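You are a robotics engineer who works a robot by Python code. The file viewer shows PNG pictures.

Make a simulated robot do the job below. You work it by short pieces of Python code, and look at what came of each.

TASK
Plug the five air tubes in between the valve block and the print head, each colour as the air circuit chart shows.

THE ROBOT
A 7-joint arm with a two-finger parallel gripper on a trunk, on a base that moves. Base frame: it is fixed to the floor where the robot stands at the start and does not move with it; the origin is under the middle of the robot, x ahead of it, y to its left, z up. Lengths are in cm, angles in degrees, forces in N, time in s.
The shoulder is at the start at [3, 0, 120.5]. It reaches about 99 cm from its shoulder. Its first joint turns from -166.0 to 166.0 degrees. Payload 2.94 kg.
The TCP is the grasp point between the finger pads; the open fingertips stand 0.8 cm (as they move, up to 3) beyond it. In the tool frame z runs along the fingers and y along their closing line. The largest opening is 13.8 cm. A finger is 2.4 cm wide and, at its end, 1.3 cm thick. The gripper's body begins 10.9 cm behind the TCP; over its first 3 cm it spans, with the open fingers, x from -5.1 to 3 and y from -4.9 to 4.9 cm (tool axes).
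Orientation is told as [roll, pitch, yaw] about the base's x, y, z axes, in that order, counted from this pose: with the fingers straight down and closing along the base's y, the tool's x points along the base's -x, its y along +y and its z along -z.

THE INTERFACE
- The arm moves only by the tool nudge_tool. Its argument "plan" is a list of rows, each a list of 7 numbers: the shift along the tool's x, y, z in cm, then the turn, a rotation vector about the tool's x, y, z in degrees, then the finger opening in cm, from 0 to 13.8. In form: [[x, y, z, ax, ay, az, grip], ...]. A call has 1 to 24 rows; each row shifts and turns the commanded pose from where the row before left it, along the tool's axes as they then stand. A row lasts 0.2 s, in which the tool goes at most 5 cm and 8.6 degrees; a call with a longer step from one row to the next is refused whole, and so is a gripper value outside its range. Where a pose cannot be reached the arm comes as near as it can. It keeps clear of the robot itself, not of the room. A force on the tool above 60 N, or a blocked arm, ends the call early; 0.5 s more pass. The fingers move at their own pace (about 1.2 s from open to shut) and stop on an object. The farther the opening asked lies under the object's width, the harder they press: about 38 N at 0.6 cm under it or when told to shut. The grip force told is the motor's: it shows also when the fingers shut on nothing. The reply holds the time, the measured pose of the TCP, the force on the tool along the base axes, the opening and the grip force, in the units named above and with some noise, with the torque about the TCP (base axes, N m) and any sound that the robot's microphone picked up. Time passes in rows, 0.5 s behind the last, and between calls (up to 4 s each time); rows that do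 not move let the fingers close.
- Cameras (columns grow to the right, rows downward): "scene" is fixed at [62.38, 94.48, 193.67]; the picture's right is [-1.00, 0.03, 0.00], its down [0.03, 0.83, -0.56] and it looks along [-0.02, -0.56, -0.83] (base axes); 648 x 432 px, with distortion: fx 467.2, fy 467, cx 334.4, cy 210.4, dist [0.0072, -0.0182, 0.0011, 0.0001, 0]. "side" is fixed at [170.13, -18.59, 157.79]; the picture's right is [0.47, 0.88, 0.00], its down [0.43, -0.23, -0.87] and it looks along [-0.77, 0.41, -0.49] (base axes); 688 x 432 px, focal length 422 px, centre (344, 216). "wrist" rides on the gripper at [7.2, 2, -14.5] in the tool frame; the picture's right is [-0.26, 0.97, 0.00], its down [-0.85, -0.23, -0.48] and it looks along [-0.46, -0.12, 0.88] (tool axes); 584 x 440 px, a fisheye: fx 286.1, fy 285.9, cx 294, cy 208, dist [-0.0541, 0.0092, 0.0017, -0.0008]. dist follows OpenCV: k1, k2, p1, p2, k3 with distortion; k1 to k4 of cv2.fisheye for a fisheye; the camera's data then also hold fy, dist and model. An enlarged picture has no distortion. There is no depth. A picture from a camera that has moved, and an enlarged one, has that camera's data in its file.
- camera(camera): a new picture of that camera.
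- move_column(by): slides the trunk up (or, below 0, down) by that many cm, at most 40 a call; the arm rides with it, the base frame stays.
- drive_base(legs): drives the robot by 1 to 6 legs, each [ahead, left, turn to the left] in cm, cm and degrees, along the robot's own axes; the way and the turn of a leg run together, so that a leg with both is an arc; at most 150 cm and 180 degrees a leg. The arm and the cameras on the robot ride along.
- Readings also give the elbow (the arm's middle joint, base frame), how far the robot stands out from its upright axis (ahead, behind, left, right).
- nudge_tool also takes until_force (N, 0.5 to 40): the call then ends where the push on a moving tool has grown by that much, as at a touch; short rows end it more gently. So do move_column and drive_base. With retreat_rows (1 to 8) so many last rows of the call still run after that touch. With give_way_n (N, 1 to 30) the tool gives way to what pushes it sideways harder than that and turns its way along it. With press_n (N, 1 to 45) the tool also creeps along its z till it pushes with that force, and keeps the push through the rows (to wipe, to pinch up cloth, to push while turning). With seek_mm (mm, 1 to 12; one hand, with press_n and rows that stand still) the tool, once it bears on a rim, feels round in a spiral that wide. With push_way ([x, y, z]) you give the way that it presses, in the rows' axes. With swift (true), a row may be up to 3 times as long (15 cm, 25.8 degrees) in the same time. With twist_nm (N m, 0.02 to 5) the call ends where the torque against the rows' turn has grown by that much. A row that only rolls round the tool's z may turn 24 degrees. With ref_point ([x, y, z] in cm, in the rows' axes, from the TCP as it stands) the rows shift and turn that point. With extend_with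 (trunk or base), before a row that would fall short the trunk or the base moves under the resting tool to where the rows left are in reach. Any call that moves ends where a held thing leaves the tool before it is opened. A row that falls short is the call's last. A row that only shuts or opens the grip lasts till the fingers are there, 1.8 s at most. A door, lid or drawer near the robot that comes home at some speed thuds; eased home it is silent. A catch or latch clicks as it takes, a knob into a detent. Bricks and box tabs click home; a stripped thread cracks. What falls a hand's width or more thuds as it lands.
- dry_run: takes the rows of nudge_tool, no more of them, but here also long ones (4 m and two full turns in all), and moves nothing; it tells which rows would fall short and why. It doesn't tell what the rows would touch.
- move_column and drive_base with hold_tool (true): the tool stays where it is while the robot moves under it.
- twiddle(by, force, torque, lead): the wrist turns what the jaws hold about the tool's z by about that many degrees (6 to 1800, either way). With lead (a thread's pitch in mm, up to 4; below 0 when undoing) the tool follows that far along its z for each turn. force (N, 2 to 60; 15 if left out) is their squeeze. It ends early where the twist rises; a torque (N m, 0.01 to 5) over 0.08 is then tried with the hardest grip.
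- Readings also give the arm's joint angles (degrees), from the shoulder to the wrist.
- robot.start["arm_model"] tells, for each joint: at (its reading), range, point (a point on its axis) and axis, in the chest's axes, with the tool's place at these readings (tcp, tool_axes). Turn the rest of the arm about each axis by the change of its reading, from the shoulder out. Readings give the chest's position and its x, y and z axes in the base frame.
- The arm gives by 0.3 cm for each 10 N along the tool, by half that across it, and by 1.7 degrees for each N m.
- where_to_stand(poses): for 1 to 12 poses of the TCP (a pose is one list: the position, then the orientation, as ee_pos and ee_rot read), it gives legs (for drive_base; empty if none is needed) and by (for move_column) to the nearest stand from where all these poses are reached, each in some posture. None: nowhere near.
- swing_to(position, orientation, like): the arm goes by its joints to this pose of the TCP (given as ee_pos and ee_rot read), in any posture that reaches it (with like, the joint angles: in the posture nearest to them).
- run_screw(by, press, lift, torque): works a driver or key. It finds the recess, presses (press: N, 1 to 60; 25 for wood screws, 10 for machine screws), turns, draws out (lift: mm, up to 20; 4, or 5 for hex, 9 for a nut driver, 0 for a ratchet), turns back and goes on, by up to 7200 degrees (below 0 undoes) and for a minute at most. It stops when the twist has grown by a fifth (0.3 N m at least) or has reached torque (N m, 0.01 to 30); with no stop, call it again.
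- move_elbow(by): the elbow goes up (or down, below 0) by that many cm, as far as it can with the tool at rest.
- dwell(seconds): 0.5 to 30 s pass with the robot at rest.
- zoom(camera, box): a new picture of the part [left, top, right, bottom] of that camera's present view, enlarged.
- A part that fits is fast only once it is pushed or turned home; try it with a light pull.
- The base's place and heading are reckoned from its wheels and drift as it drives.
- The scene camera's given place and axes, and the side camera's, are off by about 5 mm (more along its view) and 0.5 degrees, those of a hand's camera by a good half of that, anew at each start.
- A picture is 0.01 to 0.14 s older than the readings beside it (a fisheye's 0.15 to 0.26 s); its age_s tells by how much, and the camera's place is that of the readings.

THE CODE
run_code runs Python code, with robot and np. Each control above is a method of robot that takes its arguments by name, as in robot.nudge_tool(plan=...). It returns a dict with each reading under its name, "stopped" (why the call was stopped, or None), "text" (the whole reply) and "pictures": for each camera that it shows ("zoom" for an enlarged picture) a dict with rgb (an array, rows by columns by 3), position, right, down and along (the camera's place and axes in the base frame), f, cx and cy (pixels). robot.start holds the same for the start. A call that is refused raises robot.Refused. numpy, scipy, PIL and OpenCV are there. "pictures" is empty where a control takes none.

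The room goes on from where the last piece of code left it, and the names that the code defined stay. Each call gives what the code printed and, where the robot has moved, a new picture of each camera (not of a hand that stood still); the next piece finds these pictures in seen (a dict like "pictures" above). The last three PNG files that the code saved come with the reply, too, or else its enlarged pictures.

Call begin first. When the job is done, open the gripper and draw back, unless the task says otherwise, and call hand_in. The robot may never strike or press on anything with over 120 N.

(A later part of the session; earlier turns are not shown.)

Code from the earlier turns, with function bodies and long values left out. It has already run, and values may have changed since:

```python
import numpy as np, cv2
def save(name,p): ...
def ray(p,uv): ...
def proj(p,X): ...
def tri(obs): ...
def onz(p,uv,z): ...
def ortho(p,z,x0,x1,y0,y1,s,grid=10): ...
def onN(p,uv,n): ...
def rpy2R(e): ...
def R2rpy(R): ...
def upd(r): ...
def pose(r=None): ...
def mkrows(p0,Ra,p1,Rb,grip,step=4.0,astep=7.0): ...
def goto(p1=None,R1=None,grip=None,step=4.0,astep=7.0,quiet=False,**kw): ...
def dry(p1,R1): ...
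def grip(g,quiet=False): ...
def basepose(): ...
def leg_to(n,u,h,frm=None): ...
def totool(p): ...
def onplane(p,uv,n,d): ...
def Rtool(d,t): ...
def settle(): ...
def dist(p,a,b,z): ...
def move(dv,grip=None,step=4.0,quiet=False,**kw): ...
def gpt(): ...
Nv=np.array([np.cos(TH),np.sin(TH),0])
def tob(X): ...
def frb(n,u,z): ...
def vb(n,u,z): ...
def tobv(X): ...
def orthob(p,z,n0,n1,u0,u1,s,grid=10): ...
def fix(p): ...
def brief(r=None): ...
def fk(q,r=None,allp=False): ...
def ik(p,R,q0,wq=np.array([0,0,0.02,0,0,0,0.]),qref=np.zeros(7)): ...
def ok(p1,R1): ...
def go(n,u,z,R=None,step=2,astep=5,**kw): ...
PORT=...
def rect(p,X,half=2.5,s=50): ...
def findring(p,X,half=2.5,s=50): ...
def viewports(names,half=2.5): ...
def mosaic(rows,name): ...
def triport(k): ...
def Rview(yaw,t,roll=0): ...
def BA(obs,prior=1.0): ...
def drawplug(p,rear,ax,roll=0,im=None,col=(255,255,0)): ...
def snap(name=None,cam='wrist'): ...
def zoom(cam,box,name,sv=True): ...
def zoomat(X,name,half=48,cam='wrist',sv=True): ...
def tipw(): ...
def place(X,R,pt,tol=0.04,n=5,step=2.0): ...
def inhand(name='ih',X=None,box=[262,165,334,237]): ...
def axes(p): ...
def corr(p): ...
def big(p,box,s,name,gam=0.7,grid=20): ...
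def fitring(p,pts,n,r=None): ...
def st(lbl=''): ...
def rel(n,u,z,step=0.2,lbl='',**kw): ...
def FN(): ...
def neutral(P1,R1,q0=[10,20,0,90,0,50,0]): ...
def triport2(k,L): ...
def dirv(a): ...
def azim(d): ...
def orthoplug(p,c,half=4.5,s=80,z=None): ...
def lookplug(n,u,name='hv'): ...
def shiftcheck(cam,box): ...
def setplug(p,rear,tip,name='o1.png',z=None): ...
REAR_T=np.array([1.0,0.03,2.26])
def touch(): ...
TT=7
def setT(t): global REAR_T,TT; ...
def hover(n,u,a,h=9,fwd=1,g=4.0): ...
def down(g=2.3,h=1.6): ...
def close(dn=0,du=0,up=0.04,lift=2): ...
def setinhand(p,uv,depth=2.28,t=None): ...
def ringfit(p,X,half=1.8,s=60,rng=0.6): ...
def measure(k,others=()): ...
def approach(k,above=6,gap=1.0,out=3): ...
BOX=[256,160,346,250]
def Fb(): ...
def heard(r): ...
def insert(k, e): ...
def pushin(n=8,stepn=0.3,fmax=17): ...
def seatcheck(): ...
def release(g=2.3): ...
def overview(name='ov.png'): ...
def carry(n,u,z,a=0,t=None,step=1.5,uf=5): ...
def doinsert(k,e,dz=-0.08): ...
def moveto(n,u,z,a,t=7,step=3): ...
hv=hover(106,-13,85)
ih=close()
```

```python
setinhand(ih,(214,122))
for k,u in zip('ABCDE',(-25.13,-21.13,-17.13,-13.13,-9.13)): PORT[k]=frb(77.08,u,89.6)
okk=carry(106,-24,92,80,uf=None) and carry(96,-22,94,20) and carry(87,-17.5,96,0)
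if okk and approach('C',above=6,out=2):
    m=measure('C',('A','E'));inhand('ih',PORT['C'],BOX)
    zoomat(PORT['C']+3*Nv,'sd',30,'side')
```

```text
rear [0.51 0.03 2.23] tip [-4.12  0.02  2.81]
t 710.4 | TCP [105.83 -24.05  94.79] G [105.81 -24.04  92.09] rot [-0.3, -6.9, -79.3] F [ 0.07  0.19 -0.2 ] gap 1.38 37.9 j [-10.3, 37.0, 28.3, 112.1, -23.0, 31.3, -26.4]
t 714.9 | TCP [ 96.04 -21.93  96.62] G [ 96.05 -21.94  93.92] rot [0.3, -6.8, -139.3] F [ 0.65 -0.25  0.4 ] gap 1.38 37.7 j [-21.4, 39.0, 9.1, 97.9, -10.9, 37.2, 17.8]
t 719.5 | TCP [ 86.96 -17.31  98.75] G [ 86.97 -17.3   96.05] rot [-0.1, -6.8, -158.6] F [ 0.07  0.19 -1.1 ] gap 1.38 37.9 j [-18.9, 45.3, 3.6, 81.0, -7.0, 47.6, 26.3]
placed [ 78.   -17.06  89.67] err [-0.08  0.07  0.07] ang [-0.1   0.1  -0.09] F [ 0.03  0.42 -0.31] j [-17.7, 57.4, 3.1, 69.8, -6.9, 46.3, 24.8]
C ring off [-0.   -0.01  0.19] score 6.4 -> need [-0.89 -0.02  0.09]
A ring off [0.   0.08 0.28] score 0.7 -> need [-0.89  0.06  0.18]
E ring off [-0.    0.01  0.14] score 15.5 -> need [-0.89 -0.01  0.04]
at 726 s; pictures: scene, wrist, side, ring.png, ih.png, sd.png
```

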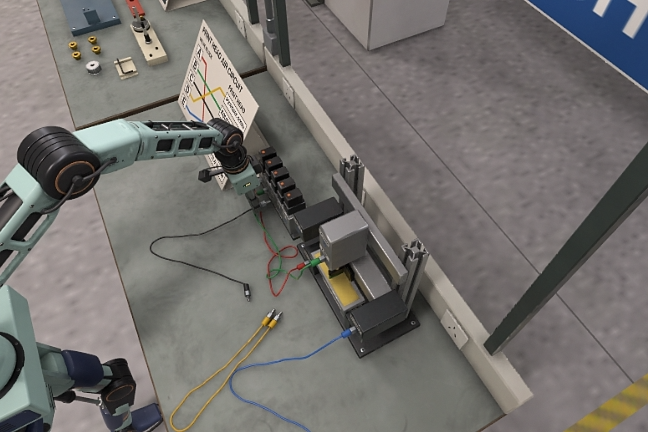

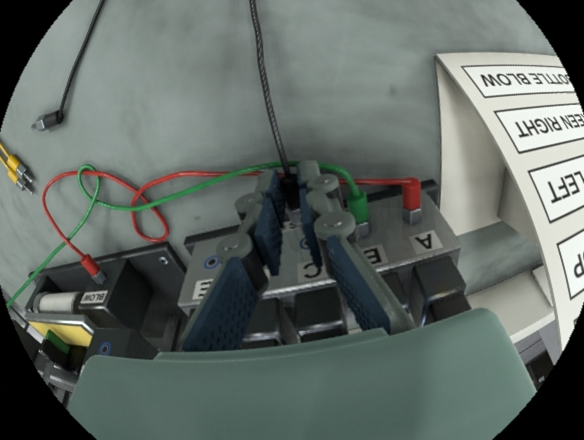

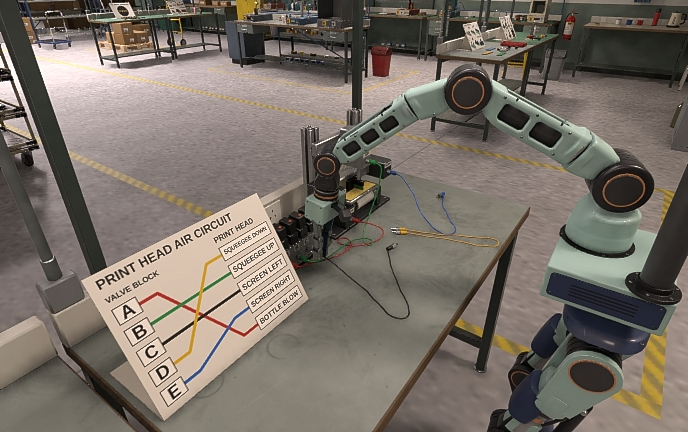

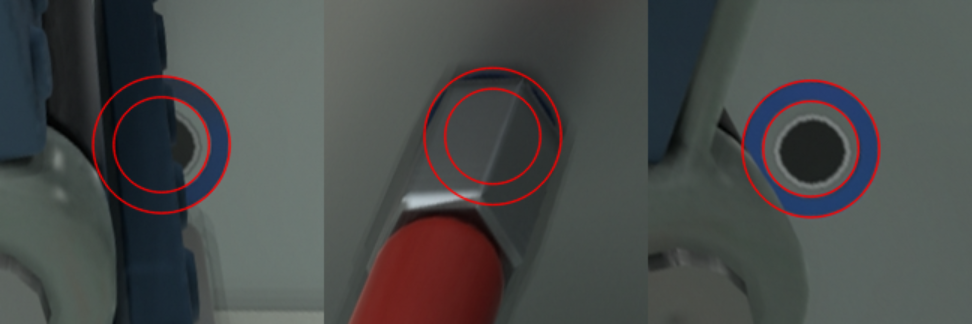

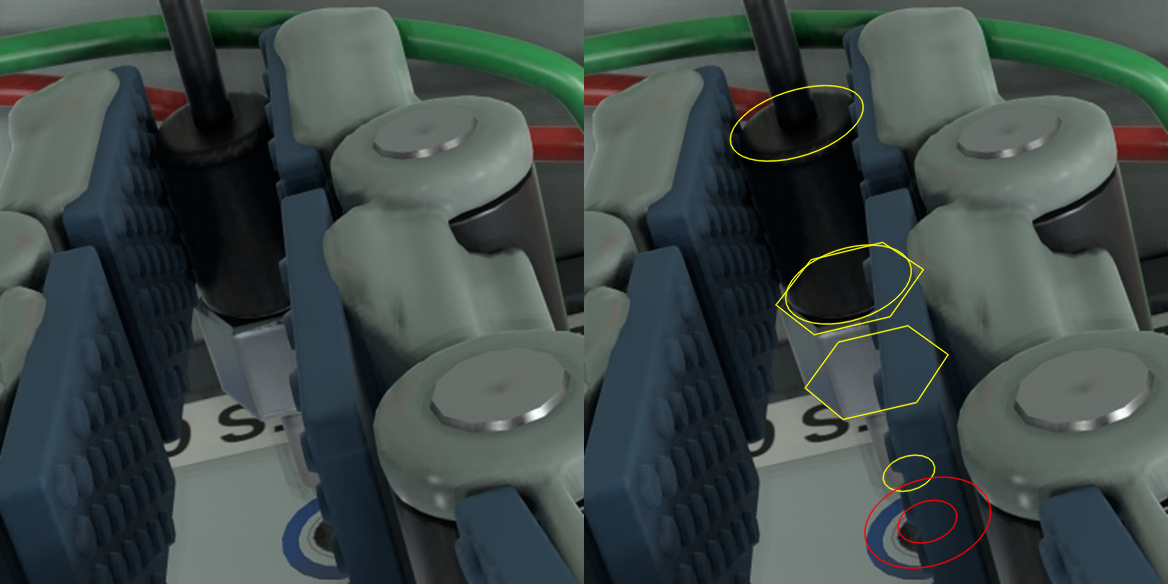

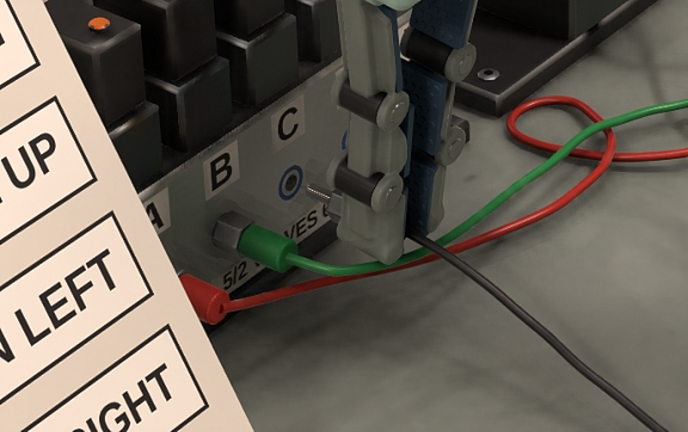

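```python
if doinsert('C',m[0][0]):
    release(2.1);rel(3,0,6,step=1.5,until_force=5);rel(9,6,3,step=2,until_force=5);settle();zoomat(PORT['C']+3*Nv,'sd',26,'side');overview()
```

```text
line tip [ 77.49 -17.21  89.62] F [ 0.81 -0.41 -0.1 ] M [-0.04 -0.06 -0.03] gap 1.38 37.9 rot [0.1, -7.1, -159.1]
   tip [ 77.48 -17.21  89.63] F [ 0.41  0.18 -0.16] M [ 0.04 -0.05  0.03] gap 1.38 37.8 rot [0.1, -7.2, -159.1]
enter tip [ 76.96 -17.13  89.57] F [ 1.71  0.84 -0.6 ] M [-0.   -0.01 -0.06] gap 1.38 37.3 rot [-0.1, -6.8, -159.1]
    ["stopped in row 10: the force on the tool changed by as much as was asked; the commanded pose now lies on the row's line, as far along as the tool got"]
   tip [ 76.98 -17.16  89.61] F [ 1.07  0.89 -1.13] M [ 0.05 -0.13 -0.07] gap 1.38 38.0 rot [0.1, -7.2, -159.1]
depth 0.05
push tip [ 76.77 -17.09  89.52] F [ 2.11  1.33 -3.  ] M [ 0.03 -0.17 -0.06] gap 1.38 37.6 rot [0.0, -7.0, -158.8]
     tip [ 76.76 -17.09  89.52] F [ 2.66  1.5  -2.44] M [ 0.05 -0.21 -0.08] gap 1.38 37.7 rot [0.0, -7.0, -158.8]
push tip [ 76.55 -17.18  89.51] F [5.37 1.16 0.3 ] M [-0.   -0.15 -0.06] gap 1.38 37.0 rot [0.0, -7.0, -158.8]
     tip [ 76.55 -17.18  89.51] F [ 4.59  1.83 -0.71] M [ 0.03 -0.12 -0.05] gap 1.38 37.6 rot [0.0, -7.0, -158.8]
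push tip [ 76.28 -17.07  89.45] F [5.79 1.43 0.  ] M [ 0.03 -0.11 -0.05] gap 1.38 37.3 rot [0.0, -6.9, -158.7]
     tip [ 76.28 -17.07  89.45] F [ 4.8   1.43 -0.63] M [ 0.   -0.14 -0.05] gap 1.38 38.5 rot [0.0, -6.9, -158.7]
push tip [ 76.04 -17.11  89.51] F [9.59 2.12 2.8 ] M [ 0.04 -0.1  -0.08] gap 1.38 37.8 rot [0.0, -6.8, -158.8]
     tip [ 76.04 -17.11  89.5 ] F [8.68 2.11 2.78] M [ 0.05 -0.1  -0.06] gap 1.38 37.7 rot [0.0, -6.8, -158.8]
push tip [ 75.95 -17.07  89.46] F [12.45  0.92  1.6 ] M [ 0.01 -0.25 -0.03] gap 1.38 37.6 rot [0.1, -6.5, -158.6]
     tip [ 75.94 -17.07  89.46] F [12.29  0.98  1.2 ] M [-0.   -0.22  0.01] gap 1.38 37.7 rot [0.1, -6.5, -158.6]
push tip [ 75.63 -17.08  89.52] F [10.33  1.83 -0.1 ] M [-0.01 -0.25 -0.06] gap 1.38 37.5 rot [0.1, -6.6, -158.7]
    ['heard: snap']
     tip [ 75.63 -17.09  89.52] F [9.75 0.81 0.1 ] M [ 0.03 -0.23 -0.03] gap 1.38 37.8 rot [0.2, -6.6, -158.6]
snap True depth 1.4
bottom tip [ 75.62 -17.08  89.52] F [14.64  1.05  2.5 ] M [-0.03 -0.29 -0.06] gap 1.38 38.2 rot [0.1, -6.3, -158.7]
     tip [ 75.62 -17.08  89.51] F [14.84  0.39  1.34] M [ 0.02 -0.31 -0.03] gap 1.38 37.8 rot [0.1, -6.2, -158.7]
pull tip [ 75.62 -17.08  89.53] F [ 2.18 -0.73 -1.3 ] M [-0.03 -0.15 -0.02] gap 1.38 38.0 rot [0.2, -7.1, -158.7]
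     tip [ 75.63 -17.08  89.53] F [ 1.58 -1.79 -0.86] M [-0.06 -0.16  0.04] gap 1.38 37.4 rot [0.2, -7.1, -158.6]
pull tip [ 75.64 -17.08  89.52] F [-3.97 -2.55 -1.7 ] M [-0.05 -0.05  0.07] gap 1.38 37.7 rot [0.4, -7.2, -158.5]
     tip [ 75.64 -17.08  89.53] F [-2.81 -2.81 -1.27] M [-0.05 -0.02  0.07] gap 1.38 38.0 rot [0.2, -7.4, -158.5]
pull tip [ 75.64 -17.08  89.53] F [-6.4  -3.02 -4.3 ] M [-0.07 -0.02  0.09] gap 1.38 37.8 rot [0.2, -7.4, -158.5]
     tip [ 75.64 -17.07  89.53] F [-5.94 -3.66 -3.81] M [-0.08 -0.05  0.1 ] gap 1.38 38.0 rot [0.2, -7.4, -158.4]
held: True moved 0.02
unload tip [ 75.64 -17.08  89.53] F [-0.63 -2.22 -1.1 ] M [-0.08 -0.01  0.05] gap 1.38 37.5 rot [0.2, -7.4, -158.5]
open tip [ 75.5  -16.83  89.52] F [-0.21 -0.19  0.4 ] M [-0.01  0.03  0.04] gap 2.11 0.2 rot [0.2, -7.3, -159.0]
up tip [ 76.31 -16.98  93.12] F [0.2  0.24 0.1 ] M [0.01 0.03 0.03] gap 2.11 0.0 rot [0.1, -7.3, -159.1]
 tip [ 79.29 -16.8   98.94] F [0.42 0.27 0.3 ] M [-0.03  0.03  0.  ] gap 2.11 0.2 rot [0.1, -7.3, -159.1]
 tip [ 88.18 -10.87 101.96] F [ 0.41  0.81 -0.3 ] M [-0.01  0.    0.01] gap 2.11 0.0 rot [0.2, -7.3, -159.1]
at 758 s; pictures: scene, wrist, side, sd.png, ov.png
```

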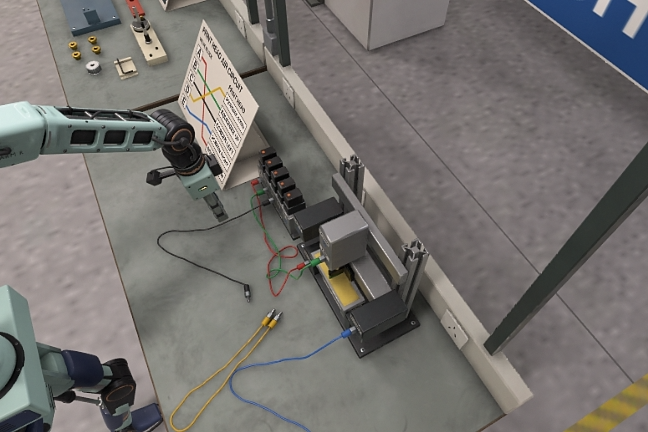

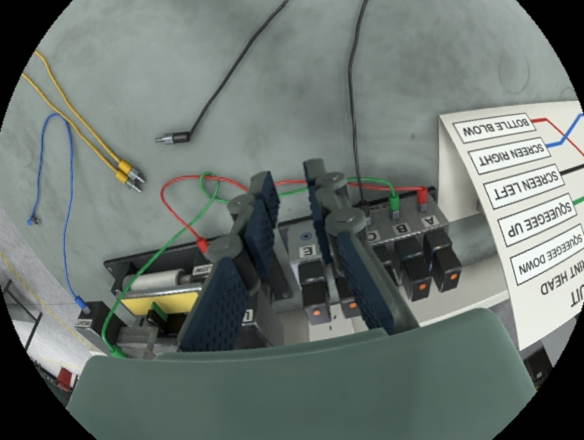

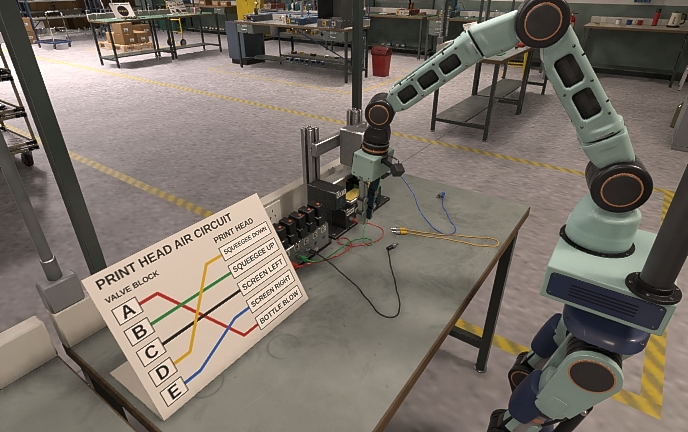

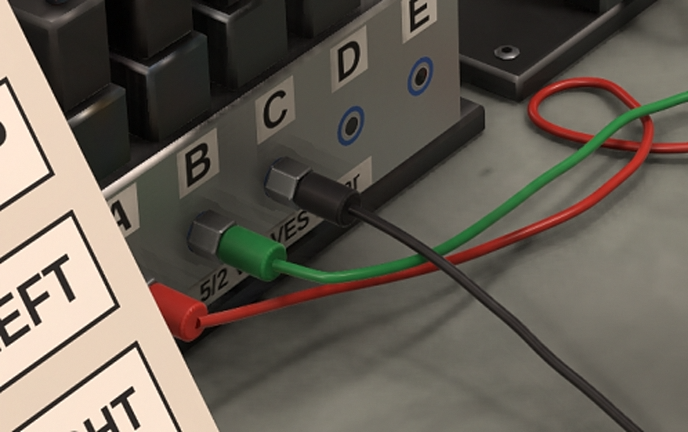

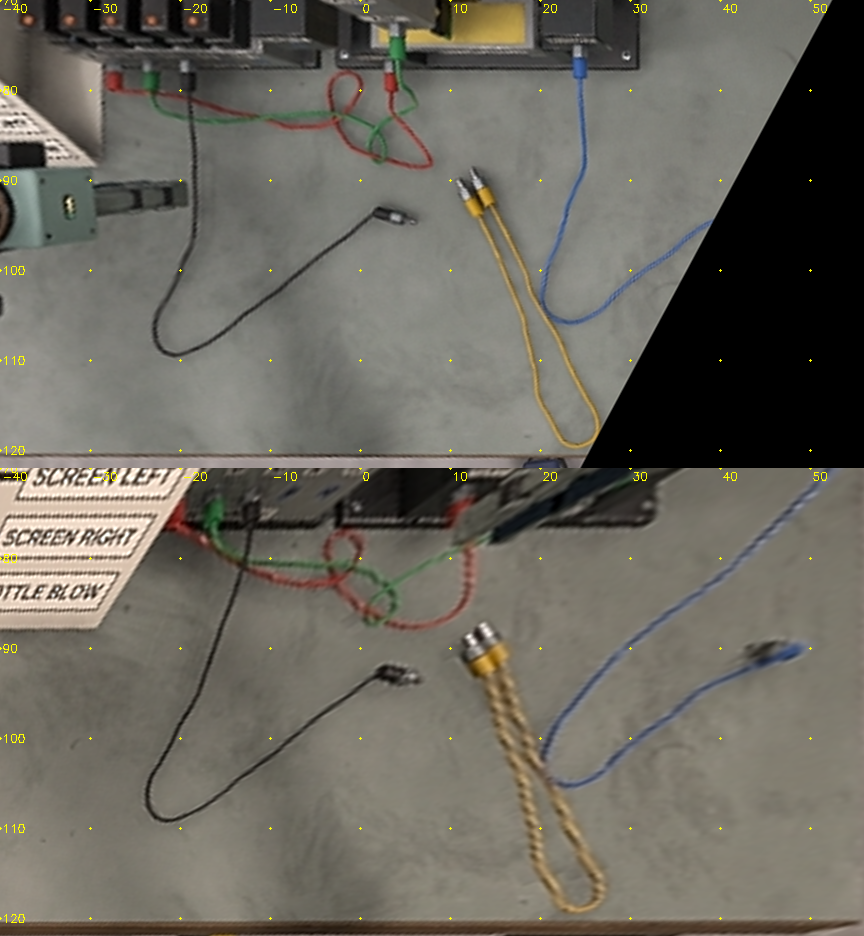

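```python
grip(4,quiet=True)
moveto(99,-2,102,-55)
hv=hover(94,2.8,-105)
```

```text
t 761.0 | TCP [ 99.05  -2.   104.62] G [ 99.03  -2.02 101.92] rot [0.5, -6.9, 145.9] F [-0.37  1.    0.  ] gap 4.0 0.2 j [-21.7, 21.5, -12.5, 112.0, -2.4, 43.8, 67.8]
t 763.1 | TCP [94.25  3.78 97.61] G [94.28  3.79 94.91] rot [-0.5, -7.3, 96.2] F [ 0.15 -0.16  1.  ] gap 4.0 0.1 j [-20.3, 39.0, -22.4, 99.2, 9.6, 47.2, 101.4]
at 764 s; pictures: scene, wrist, side, hv.png
```

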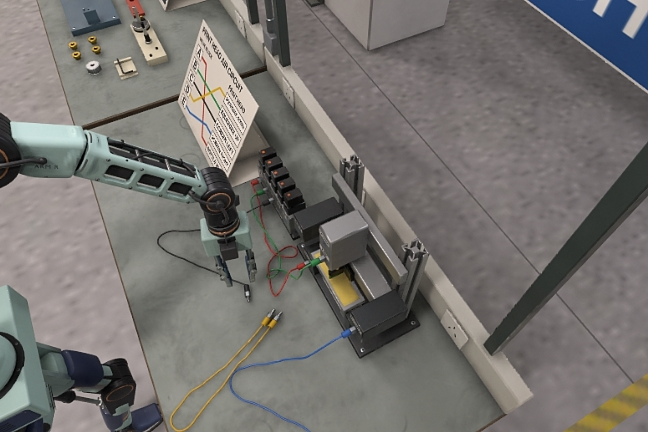

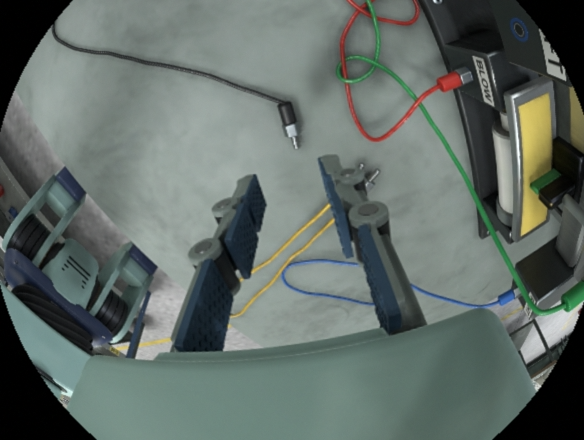

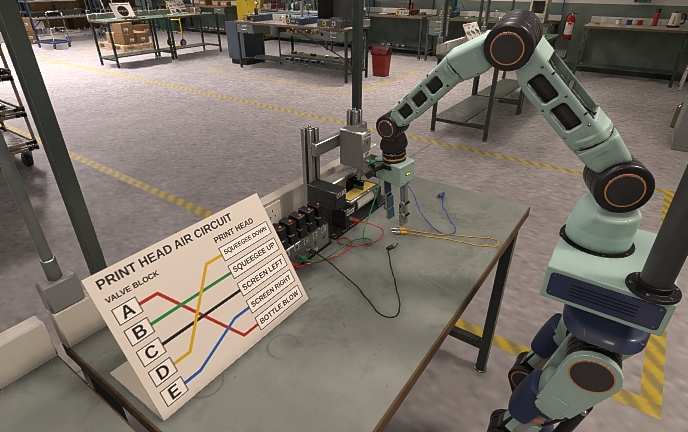

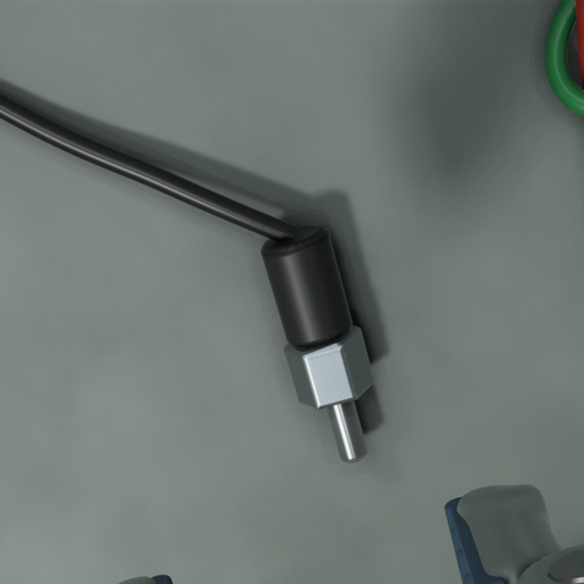

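```python
def setT(t,x=0.75):
    global TT,REAR_T
    TT=t;a=np.radians(t);REAR_T=np.array([x,0.03,(2.32-x*np.sin(a))/np.cos(a)])
setT(7,0.95)
setplug(hv,(295,238),(352,456),name=None)
down();td=touch()
ih=close()
```

```text
rear [93.23  1.32 85.82] az -105.64811528896074 len 4.607514003144749
placed [93.16  1.29 87.44] err [-0.07 -0.03  0.02] ang [-0.07  0.12 -0.14] F [-0.36  0.2   0.54] j [-20.0, 48.6, -19.7, 97.2, 13.0, 39.4, 102.8]
touch tip [94.3   6.18 85.75] F [-0.35 -0.08 -0.2 ] M [0.01 0.02 0.01] gap 2.32 0.0 rot [0.1, -6.9, 95.1]
    ["stopped in row 14: the force on the tool changed by as much as was asked; the commanded pose now lies on the row's line, as far along as the tool got"]
rear pt at [92.9   1.27 85.73] plug [93.23  1.32 85.82]
in tool [ 0.83 -0.29  2.19] [-0.99  0.    0.12]
rise tip [94.3   6.18 85.75] F [-0.04 -0.09 -0.1 ] M [-0.01  0.03  0.  ] gap 2.32 0.0 rot [0.1, -6.9, 95.1]
closed tip [94.3   6.19 85.75] F [0.5  0.14 0.  ] M [ 0.04 -0.   -0.02] gap 1.34 37.9 rot [0.1, -6.9, 95.1]
lifted tip [94.31  5.73 87.73] F [-0.19 -0.78  0.6 ] M [-0.02 -0.    0.03] gap 1.34 38.2 rot [0.1, -6.9, 95.1]
{'tip': array([-3.69,  0.03,  2.78]), 't': 6.900252761246374, 'R': array([[-0.73,  0.63,  0.27],
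       [ 0.6 ,  0.77, -0.21],
       [-0.34,  0.  , -0.94]])}
at 774 s; pictures: scene, wrist, side, td.png, ih0.png, ih.png
```

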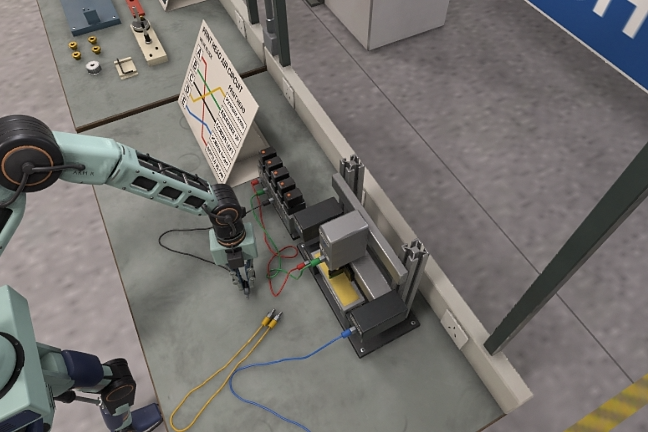

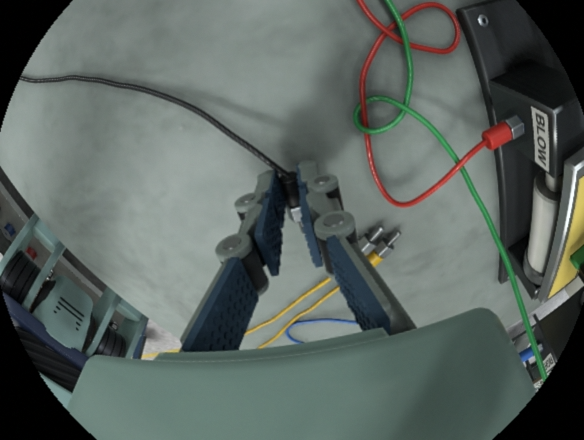

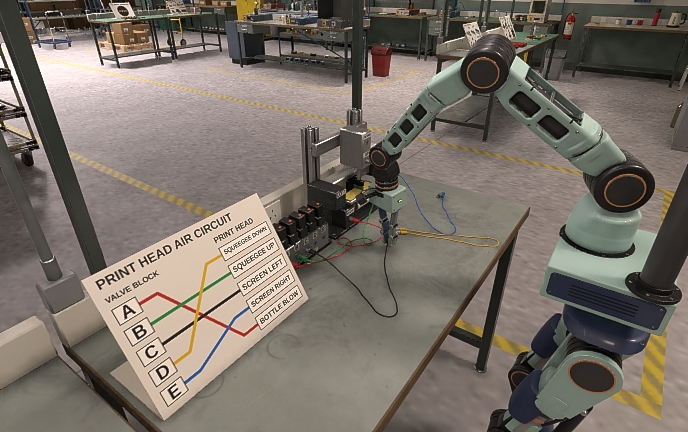

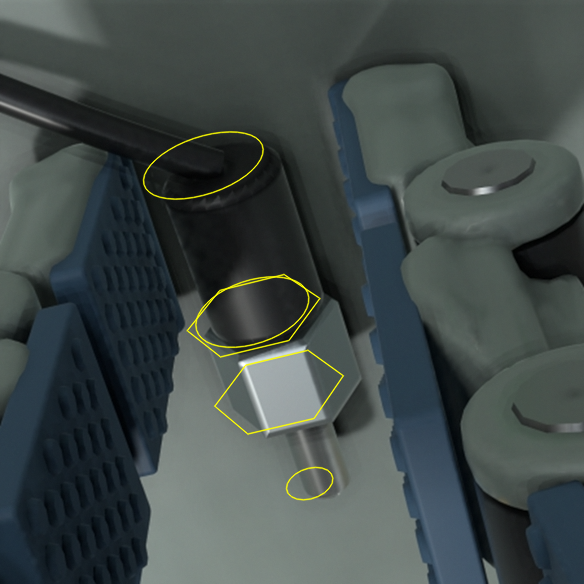

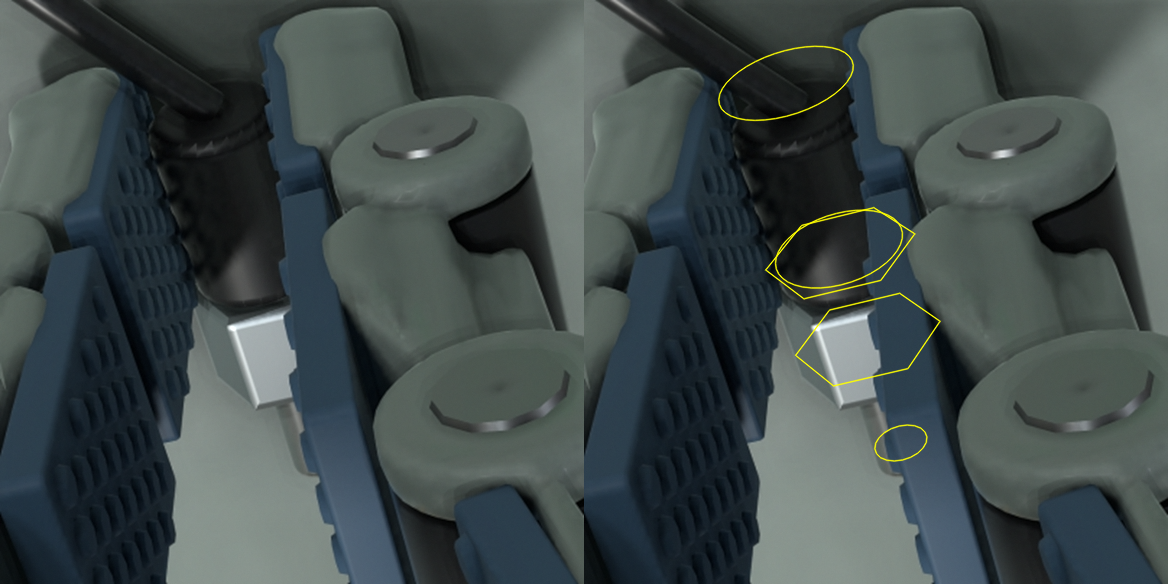

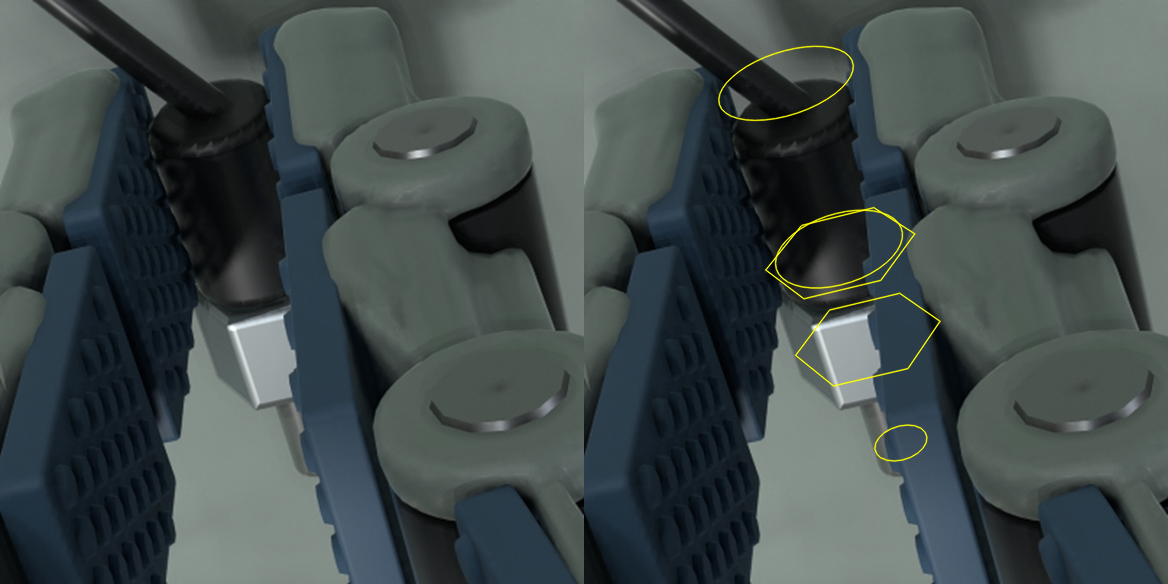

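```python
setinhand(ih,(209,111))
okk=carry(96,-1,96,-80) and carry(95,-3,102,0) and carry(86,-1,101,0)
if okk and approach('LEFT',above=2,out=3):
    m=measure('LEFT',('E',));inhand('ih',PORT['LEFT'],BOX)
    zoomat(PORT['LEFT']+3*Nv,'sd',36,'side')
```

```text
rear [0.65 0.02 2.22] tip [-3.99  0.01  2.78]
t 778.0 | TCP [96.04 -1.04 98.79] G [96.03 -1.05 96.09] rot [0.2, -6.9, 120.9] F [ 0.39  0.17 -0.2 ] gap 1.34 38.2 j [-23.2, 33.6, -17.4, 105.2, 3.9, 42.4, 86.7]
t 781.8 | TCP [ 95.    -2.98 104.72] G [ 95.02  -2.97 102.02] rot [-0.3, -6.6, -158.9] F [0.96 0.28 0.1 ] gap 1.34 37.8 j [-5.2, 24.4, 4.0, 106.7, -4.3, 42.5, 12.8]
t 785.9 | TCP [ 86.08  -0.84 103.71] G [ 86.08  -0.85 101.01] rot [0.3, -6.9, -159.1] F [0.57 0.1  0.  ] gap 1.34 37.3 j [-1.9, 36.7, 3.9, 87.6, -3.6, 49.0, 8.1]
placed [78.13 -0.14 97.86] err [-0.08  0.02  0.02] ang [0.2  0.   0.18] F [ 0.1   0.01 -0.37] j [-1.6, 44.7, 3.3, 79.6, -4.1, 49.1, 7.2]
LEFT ring off [-0.    0.    0.28] score 7.9 -> need [-0.93  0.    0.24]
E ring off [ 0.   -0.01  0.07] score 18.0 -> need [-0.93 -0.01  0.03]
at 791 s; pictures: scene, wrist, side, ring.png, ih.png, sd.png
```

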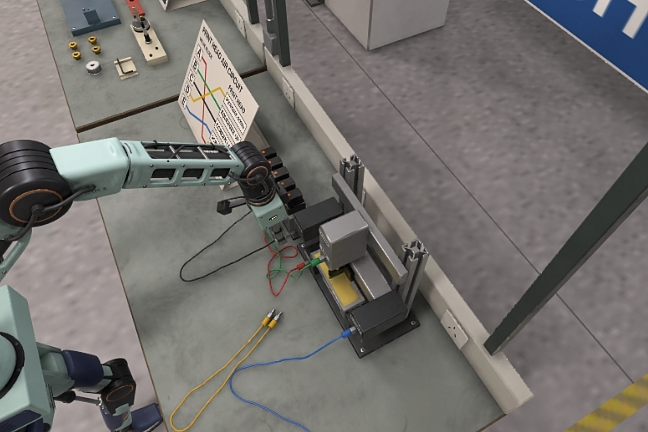

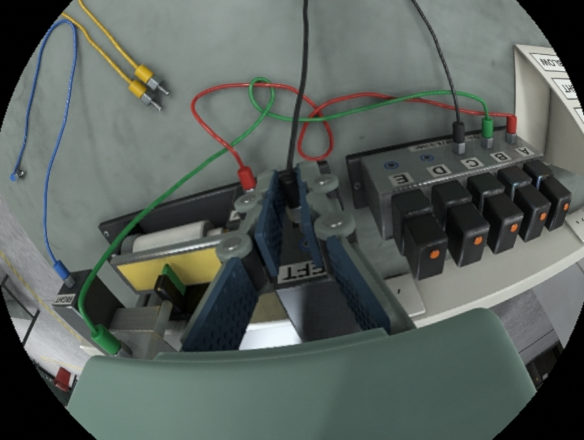

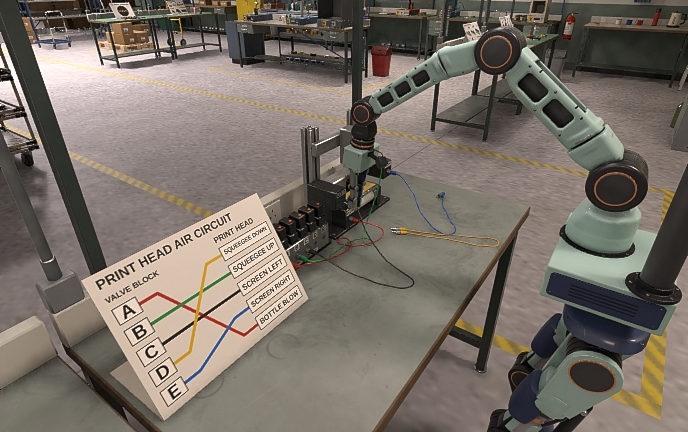

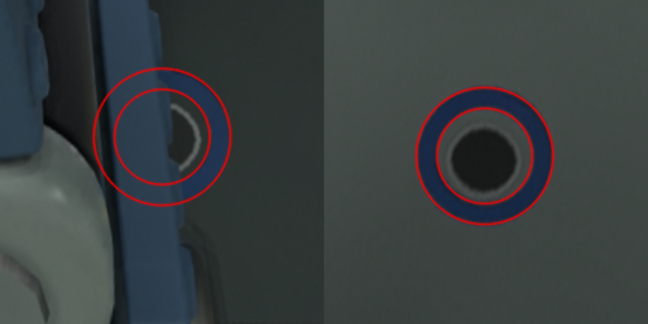

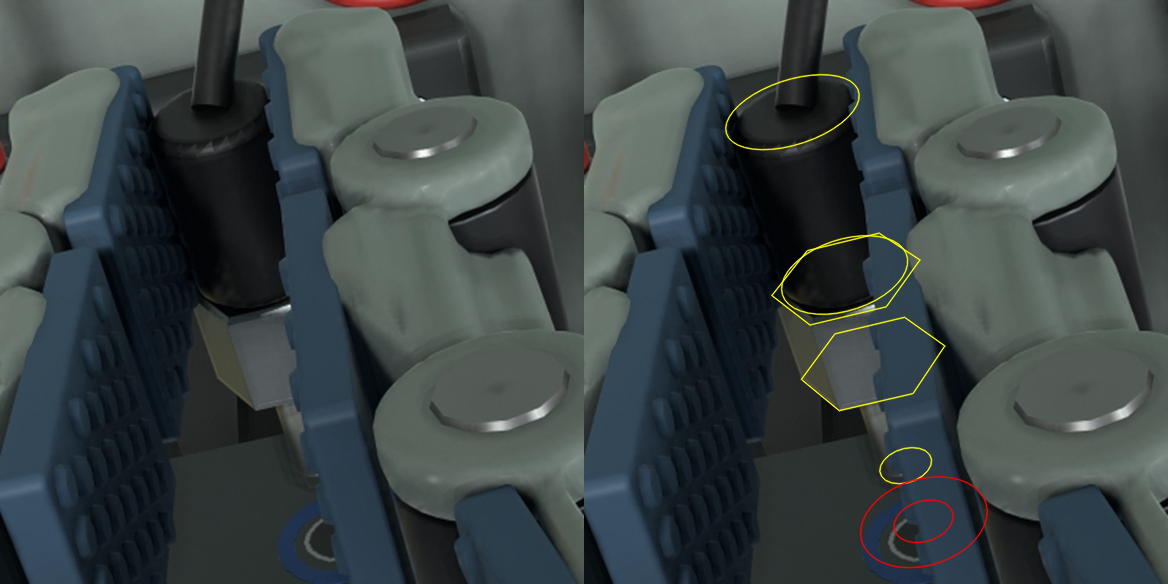

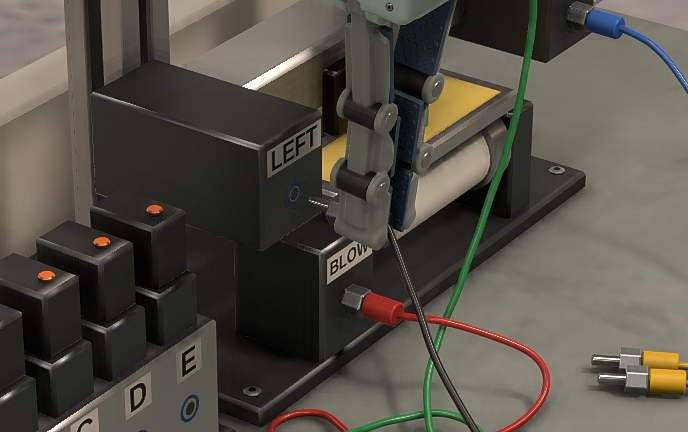

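```python
if doinsert('LEFT',[-1.0,0,0.03],dz=0):
    release(2.3);rel(10,2,5,step=2,until_force=5);settle();zoomat(PORT['LEFT']+3*Nv,'sd',26,'side');overview()
    setT(7,0.8);grip(4,quiet=True);hv=hover(92,13.5,25)
```

```text
line tip [77.74 -0.2  97.78] F [0.74 0.25 0.9 ] M [0.02 0.   0.  ] gap 1.34 38.3 rot [-0.2, -6.9, -158.9]
   tip [77.77 -0.19 97.75] F [ 0.04 -0.04  0.18] M [-0.02 -0.    0.06] gap 1.34 37.7 rot [-0.2, -6.9, -158.9]
enter tip [76.98 -0.11 97.87] F [3.81 1.01 1.1 ] M [ 0.04 -0.05 -0.05] gap 1.34 37.1 rot [-0.3, -6.6, -158.9]
   tip [76.96 -0.09 97.87] F [5.3  0.89 2.37] M [ 0.   -0.04 -0.06] gap 1.34 37.5 rot [-0.4, -6.6, -159.0]
depth 0.35
push tip [76.51 -0.08 97.94] F [ 5.01 -0.63  0.5 ] M [ 0.04 -0.08 -0.03] gap 1.34 37.6 rot [-0.3, -6.5, -158.9]
     tip [76.51 -0.08 97.94] F [4.89 0.58 0.49] M [ 0.03 -0.11 -0.01] gap 1.34 37.2 rot [-0.3, -6.5, -158.9]
push tip [76.35 -0.16 97.87] F [5.3  1.83 0.1 ] M [ 0.05 -0.13 -0.06] gap 1.34 37.8 rot [-0.3, -6.5, -159.0]
     tip [76.35 -0.16 97.86] F [4.1  1.44 0.14] M [-0.02 -0.07 -0.06] gap 1.34 37.8 rot [-0.4, -6.5, -159.0]
push tip [76.2  -0.15 97.78] F [7.48 0.25 1.2 ] M [ 0.05 -0.13 -0.02] gap 1.34 37.7 rot [-0.2, -6.3, -158.9]
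     tip [76.2  -0.15 97.78] F [7.3  1.08 1.06] M [ 0.02 -0.09 -0.03] gap 1.34 38.0 rot [-0.2, -6.3, -158.9]
push tip [76.03 -0.13 97.9 ] F [11.63  1.02  2.  ] M [ 0.05 -0.16 -0.05] gap 1.34 38.1 rot [-0.3, -6.1, -158.9]
     tip [76.02 -0.13 97.9 ] F [11.37  0.86  2.24] M [ 0.04 -0.17 -0.05] gap 1.34 38.1 rot [-0.3, -6.1, -158.9]
push tip [75.7  -0.16 97.81] F [10.3   0.35 -1.6 ] M [ 0.01 -0.21 -0.01] gap 1.34 37.7 rot [-0.3, -6.0, -158.8]
    ['heard: snap']
     tip [75.67 -0.16 97.81] F [ 9.12 -0.13 -0.43] M [-0.02 -0.22 -0.01] gap 1.34 38.0 rot [-0.2, -6.0, -158.8]
snap True depth 1.64
bottom tip [75.66 -0.16 97.89] F [12.77  0.37 -0.6 ] M [ 0.02 -0.21  0.  ] gap 1.34 37.7 rot [-0.2, -5.8, -158.9]
     tip [75.66 -0.16 97.89] F [13.16  0.29  0.61] M [-0.   -0.26 -0.05] gap 1.34 38.4 rot [-0.2, -5.8, -158.9]
pull tip [75.65 -0.15 97.9 ] F [ 3.07 -0.64 -0.7 ] M [-0.   -0.04 -0.04] gap 1.34 38.2 rot [-0.3, -6.5, -158.9]
     tip [75.65 -0.16 97.9 ] F [ 1.93 -0.73 -1.64] M [-0.02 -0.1   0.04] gap 1.34 37.5 rot [-0.3, -6.5, -158.8]
pull tip [75.7  -0.15 97.82] F [-4.33 -0.7  -3.5 ] M [ 0.   -0.05  0.04] gap 1.34 38.5 rot [-0.1, -6.9, -158.8]
     tip [75.7  -0.15 97.83] F [-3.92 -0.45 -3.47] M [-0.01 -0.04  0.01] gap 1.34 37.7 rot [-0.1, -7.0, -158.8]
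pull tip [75.7  -0.16 97.82] F [-5.33 -2.46 -2.8 ] M [-0.06 -0.02  0.04] gap 1.34 37.5 rot [-0.1, -7.0, -158.7]
     tip [75.7  -0.15 97.82] F [-4.94 -1.89 -3.33] M [-0.04 -0.05  0.05] gap 1.34 38.0 rot [-0.1, -7.1, -158.7]
held: True moved 0.04
unload tip [75.7  -0.15 97.82] F [-1.74 -1.48 -2.6 ] M [-0.07 -0.03  0.04] gap 1.34 37.8 rot [-0.1, -6.9, -158.8]
open tip [75.71 -0.12 97.81] F [-0.21 -0.16 -0.4 ] M [-0.04  0.   -0.02] gap 2.32 0.1 rot [0.0, -6.8, -159.0]
up tip [ 76.3    0.01 101.51] F [0.14 0.37 0.  ] M [ 0.02  0.02 -0.03] gap 2.32 0.0 rot [0.0, -6.8, -159.0]
 tip [ 86.42   1.99 106.4 ] F [ 0.28 -0.96  0.1 ] M [-0.02 -0.   -0.01] gap 2.32 0.0 rot [0.0, -6.9, -159.0]
t 820.4 | TCP [91.05 13.09 97.54] G [91.06 13.08 94.84] rot [0.3, -7.0, -134.0] F [ 0.15 -0.16 -0.3 ] gap 4.03 0.0 j [20.0, 37.5, 10.4, 99.2, -3.2, 38.3, -33.7]
at 821 s; pictures: scene, wrist, side, sd.png, ov.png, hv.png
```

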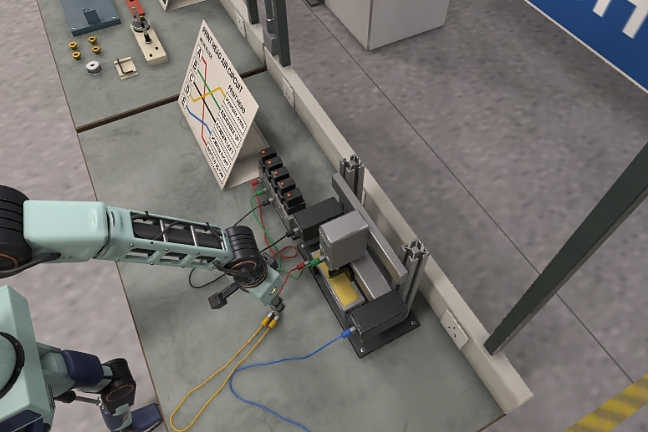

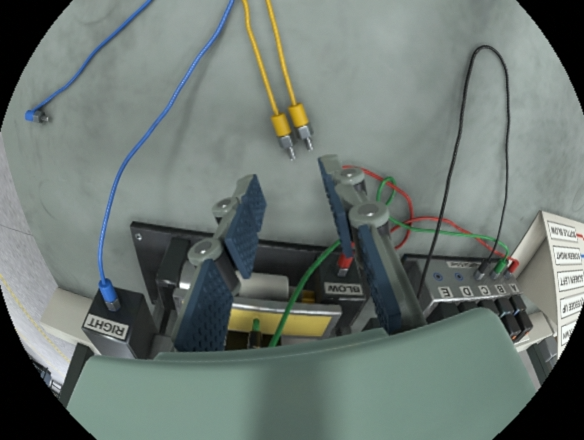

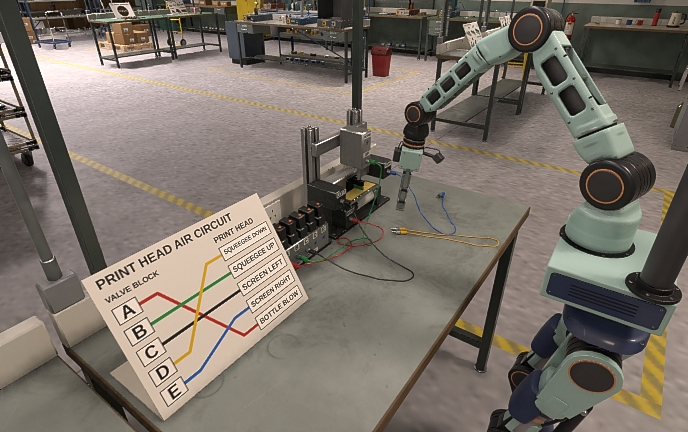

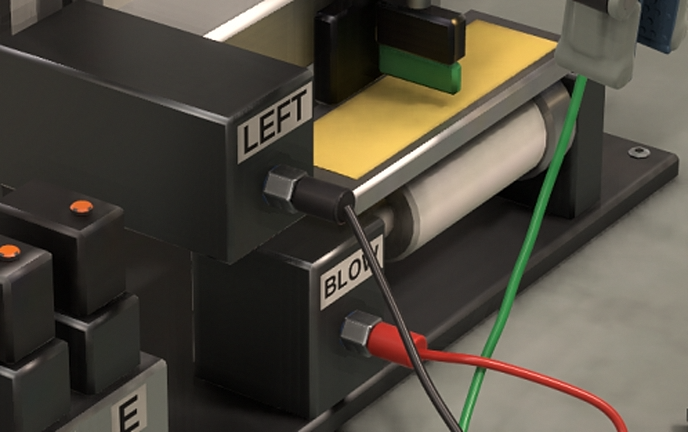

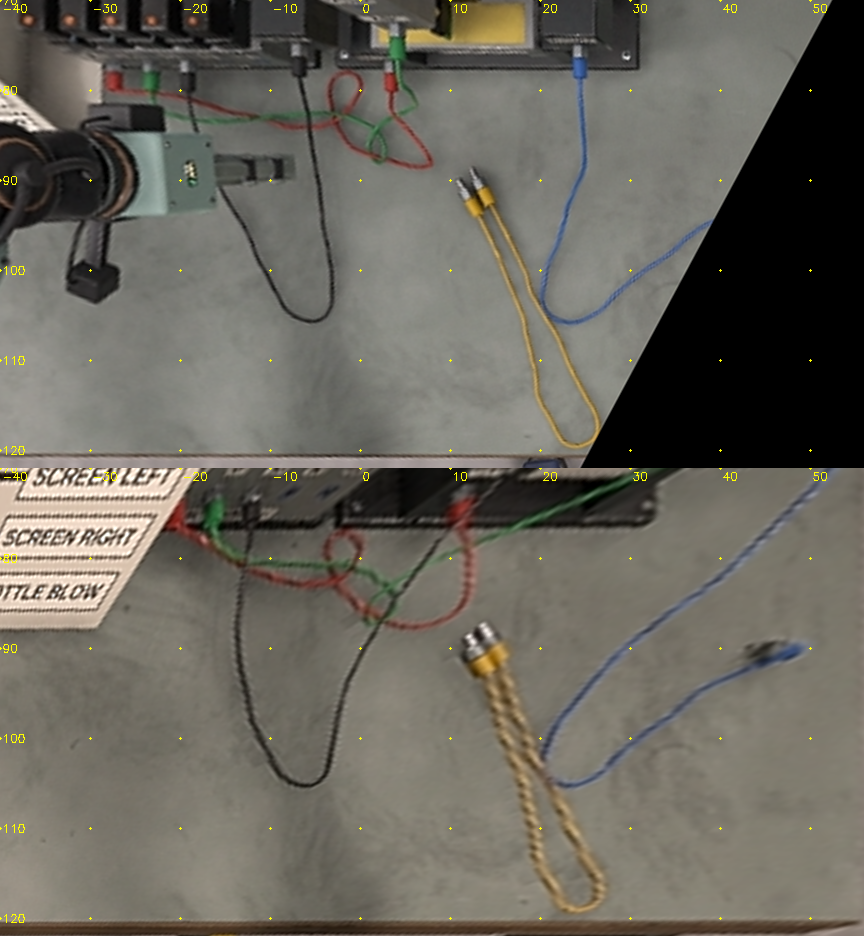

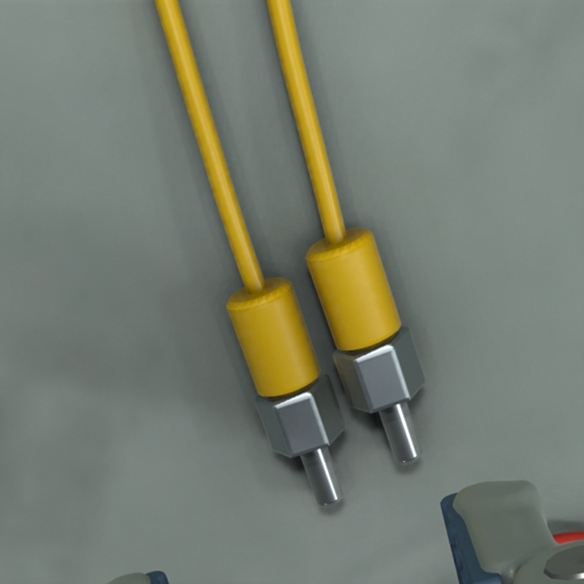

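```python
moveto(99,15,99,20,t=0);settle()
w=snap('ov3');p=zoomat(frb(100,16.5,85.4),'a',90,sv=False)
save('o1.png',orthob(p,85.3,92,108,8,26,45,2))
```

```text
t 821.9 | TCP [ 98.73  14.82 101.8 ] G [99.04 14.94 99.12] rot [-0.1, 0.1, -139.2] F [ 0.64 -0.57  0.1 ] gap 4.03 0.0 j [19.0, 27.1, 6.8, 108.3, -4.6, 44.8, -28.6]
at 822 s; pictures: scene, wrist, side, o1.png
```

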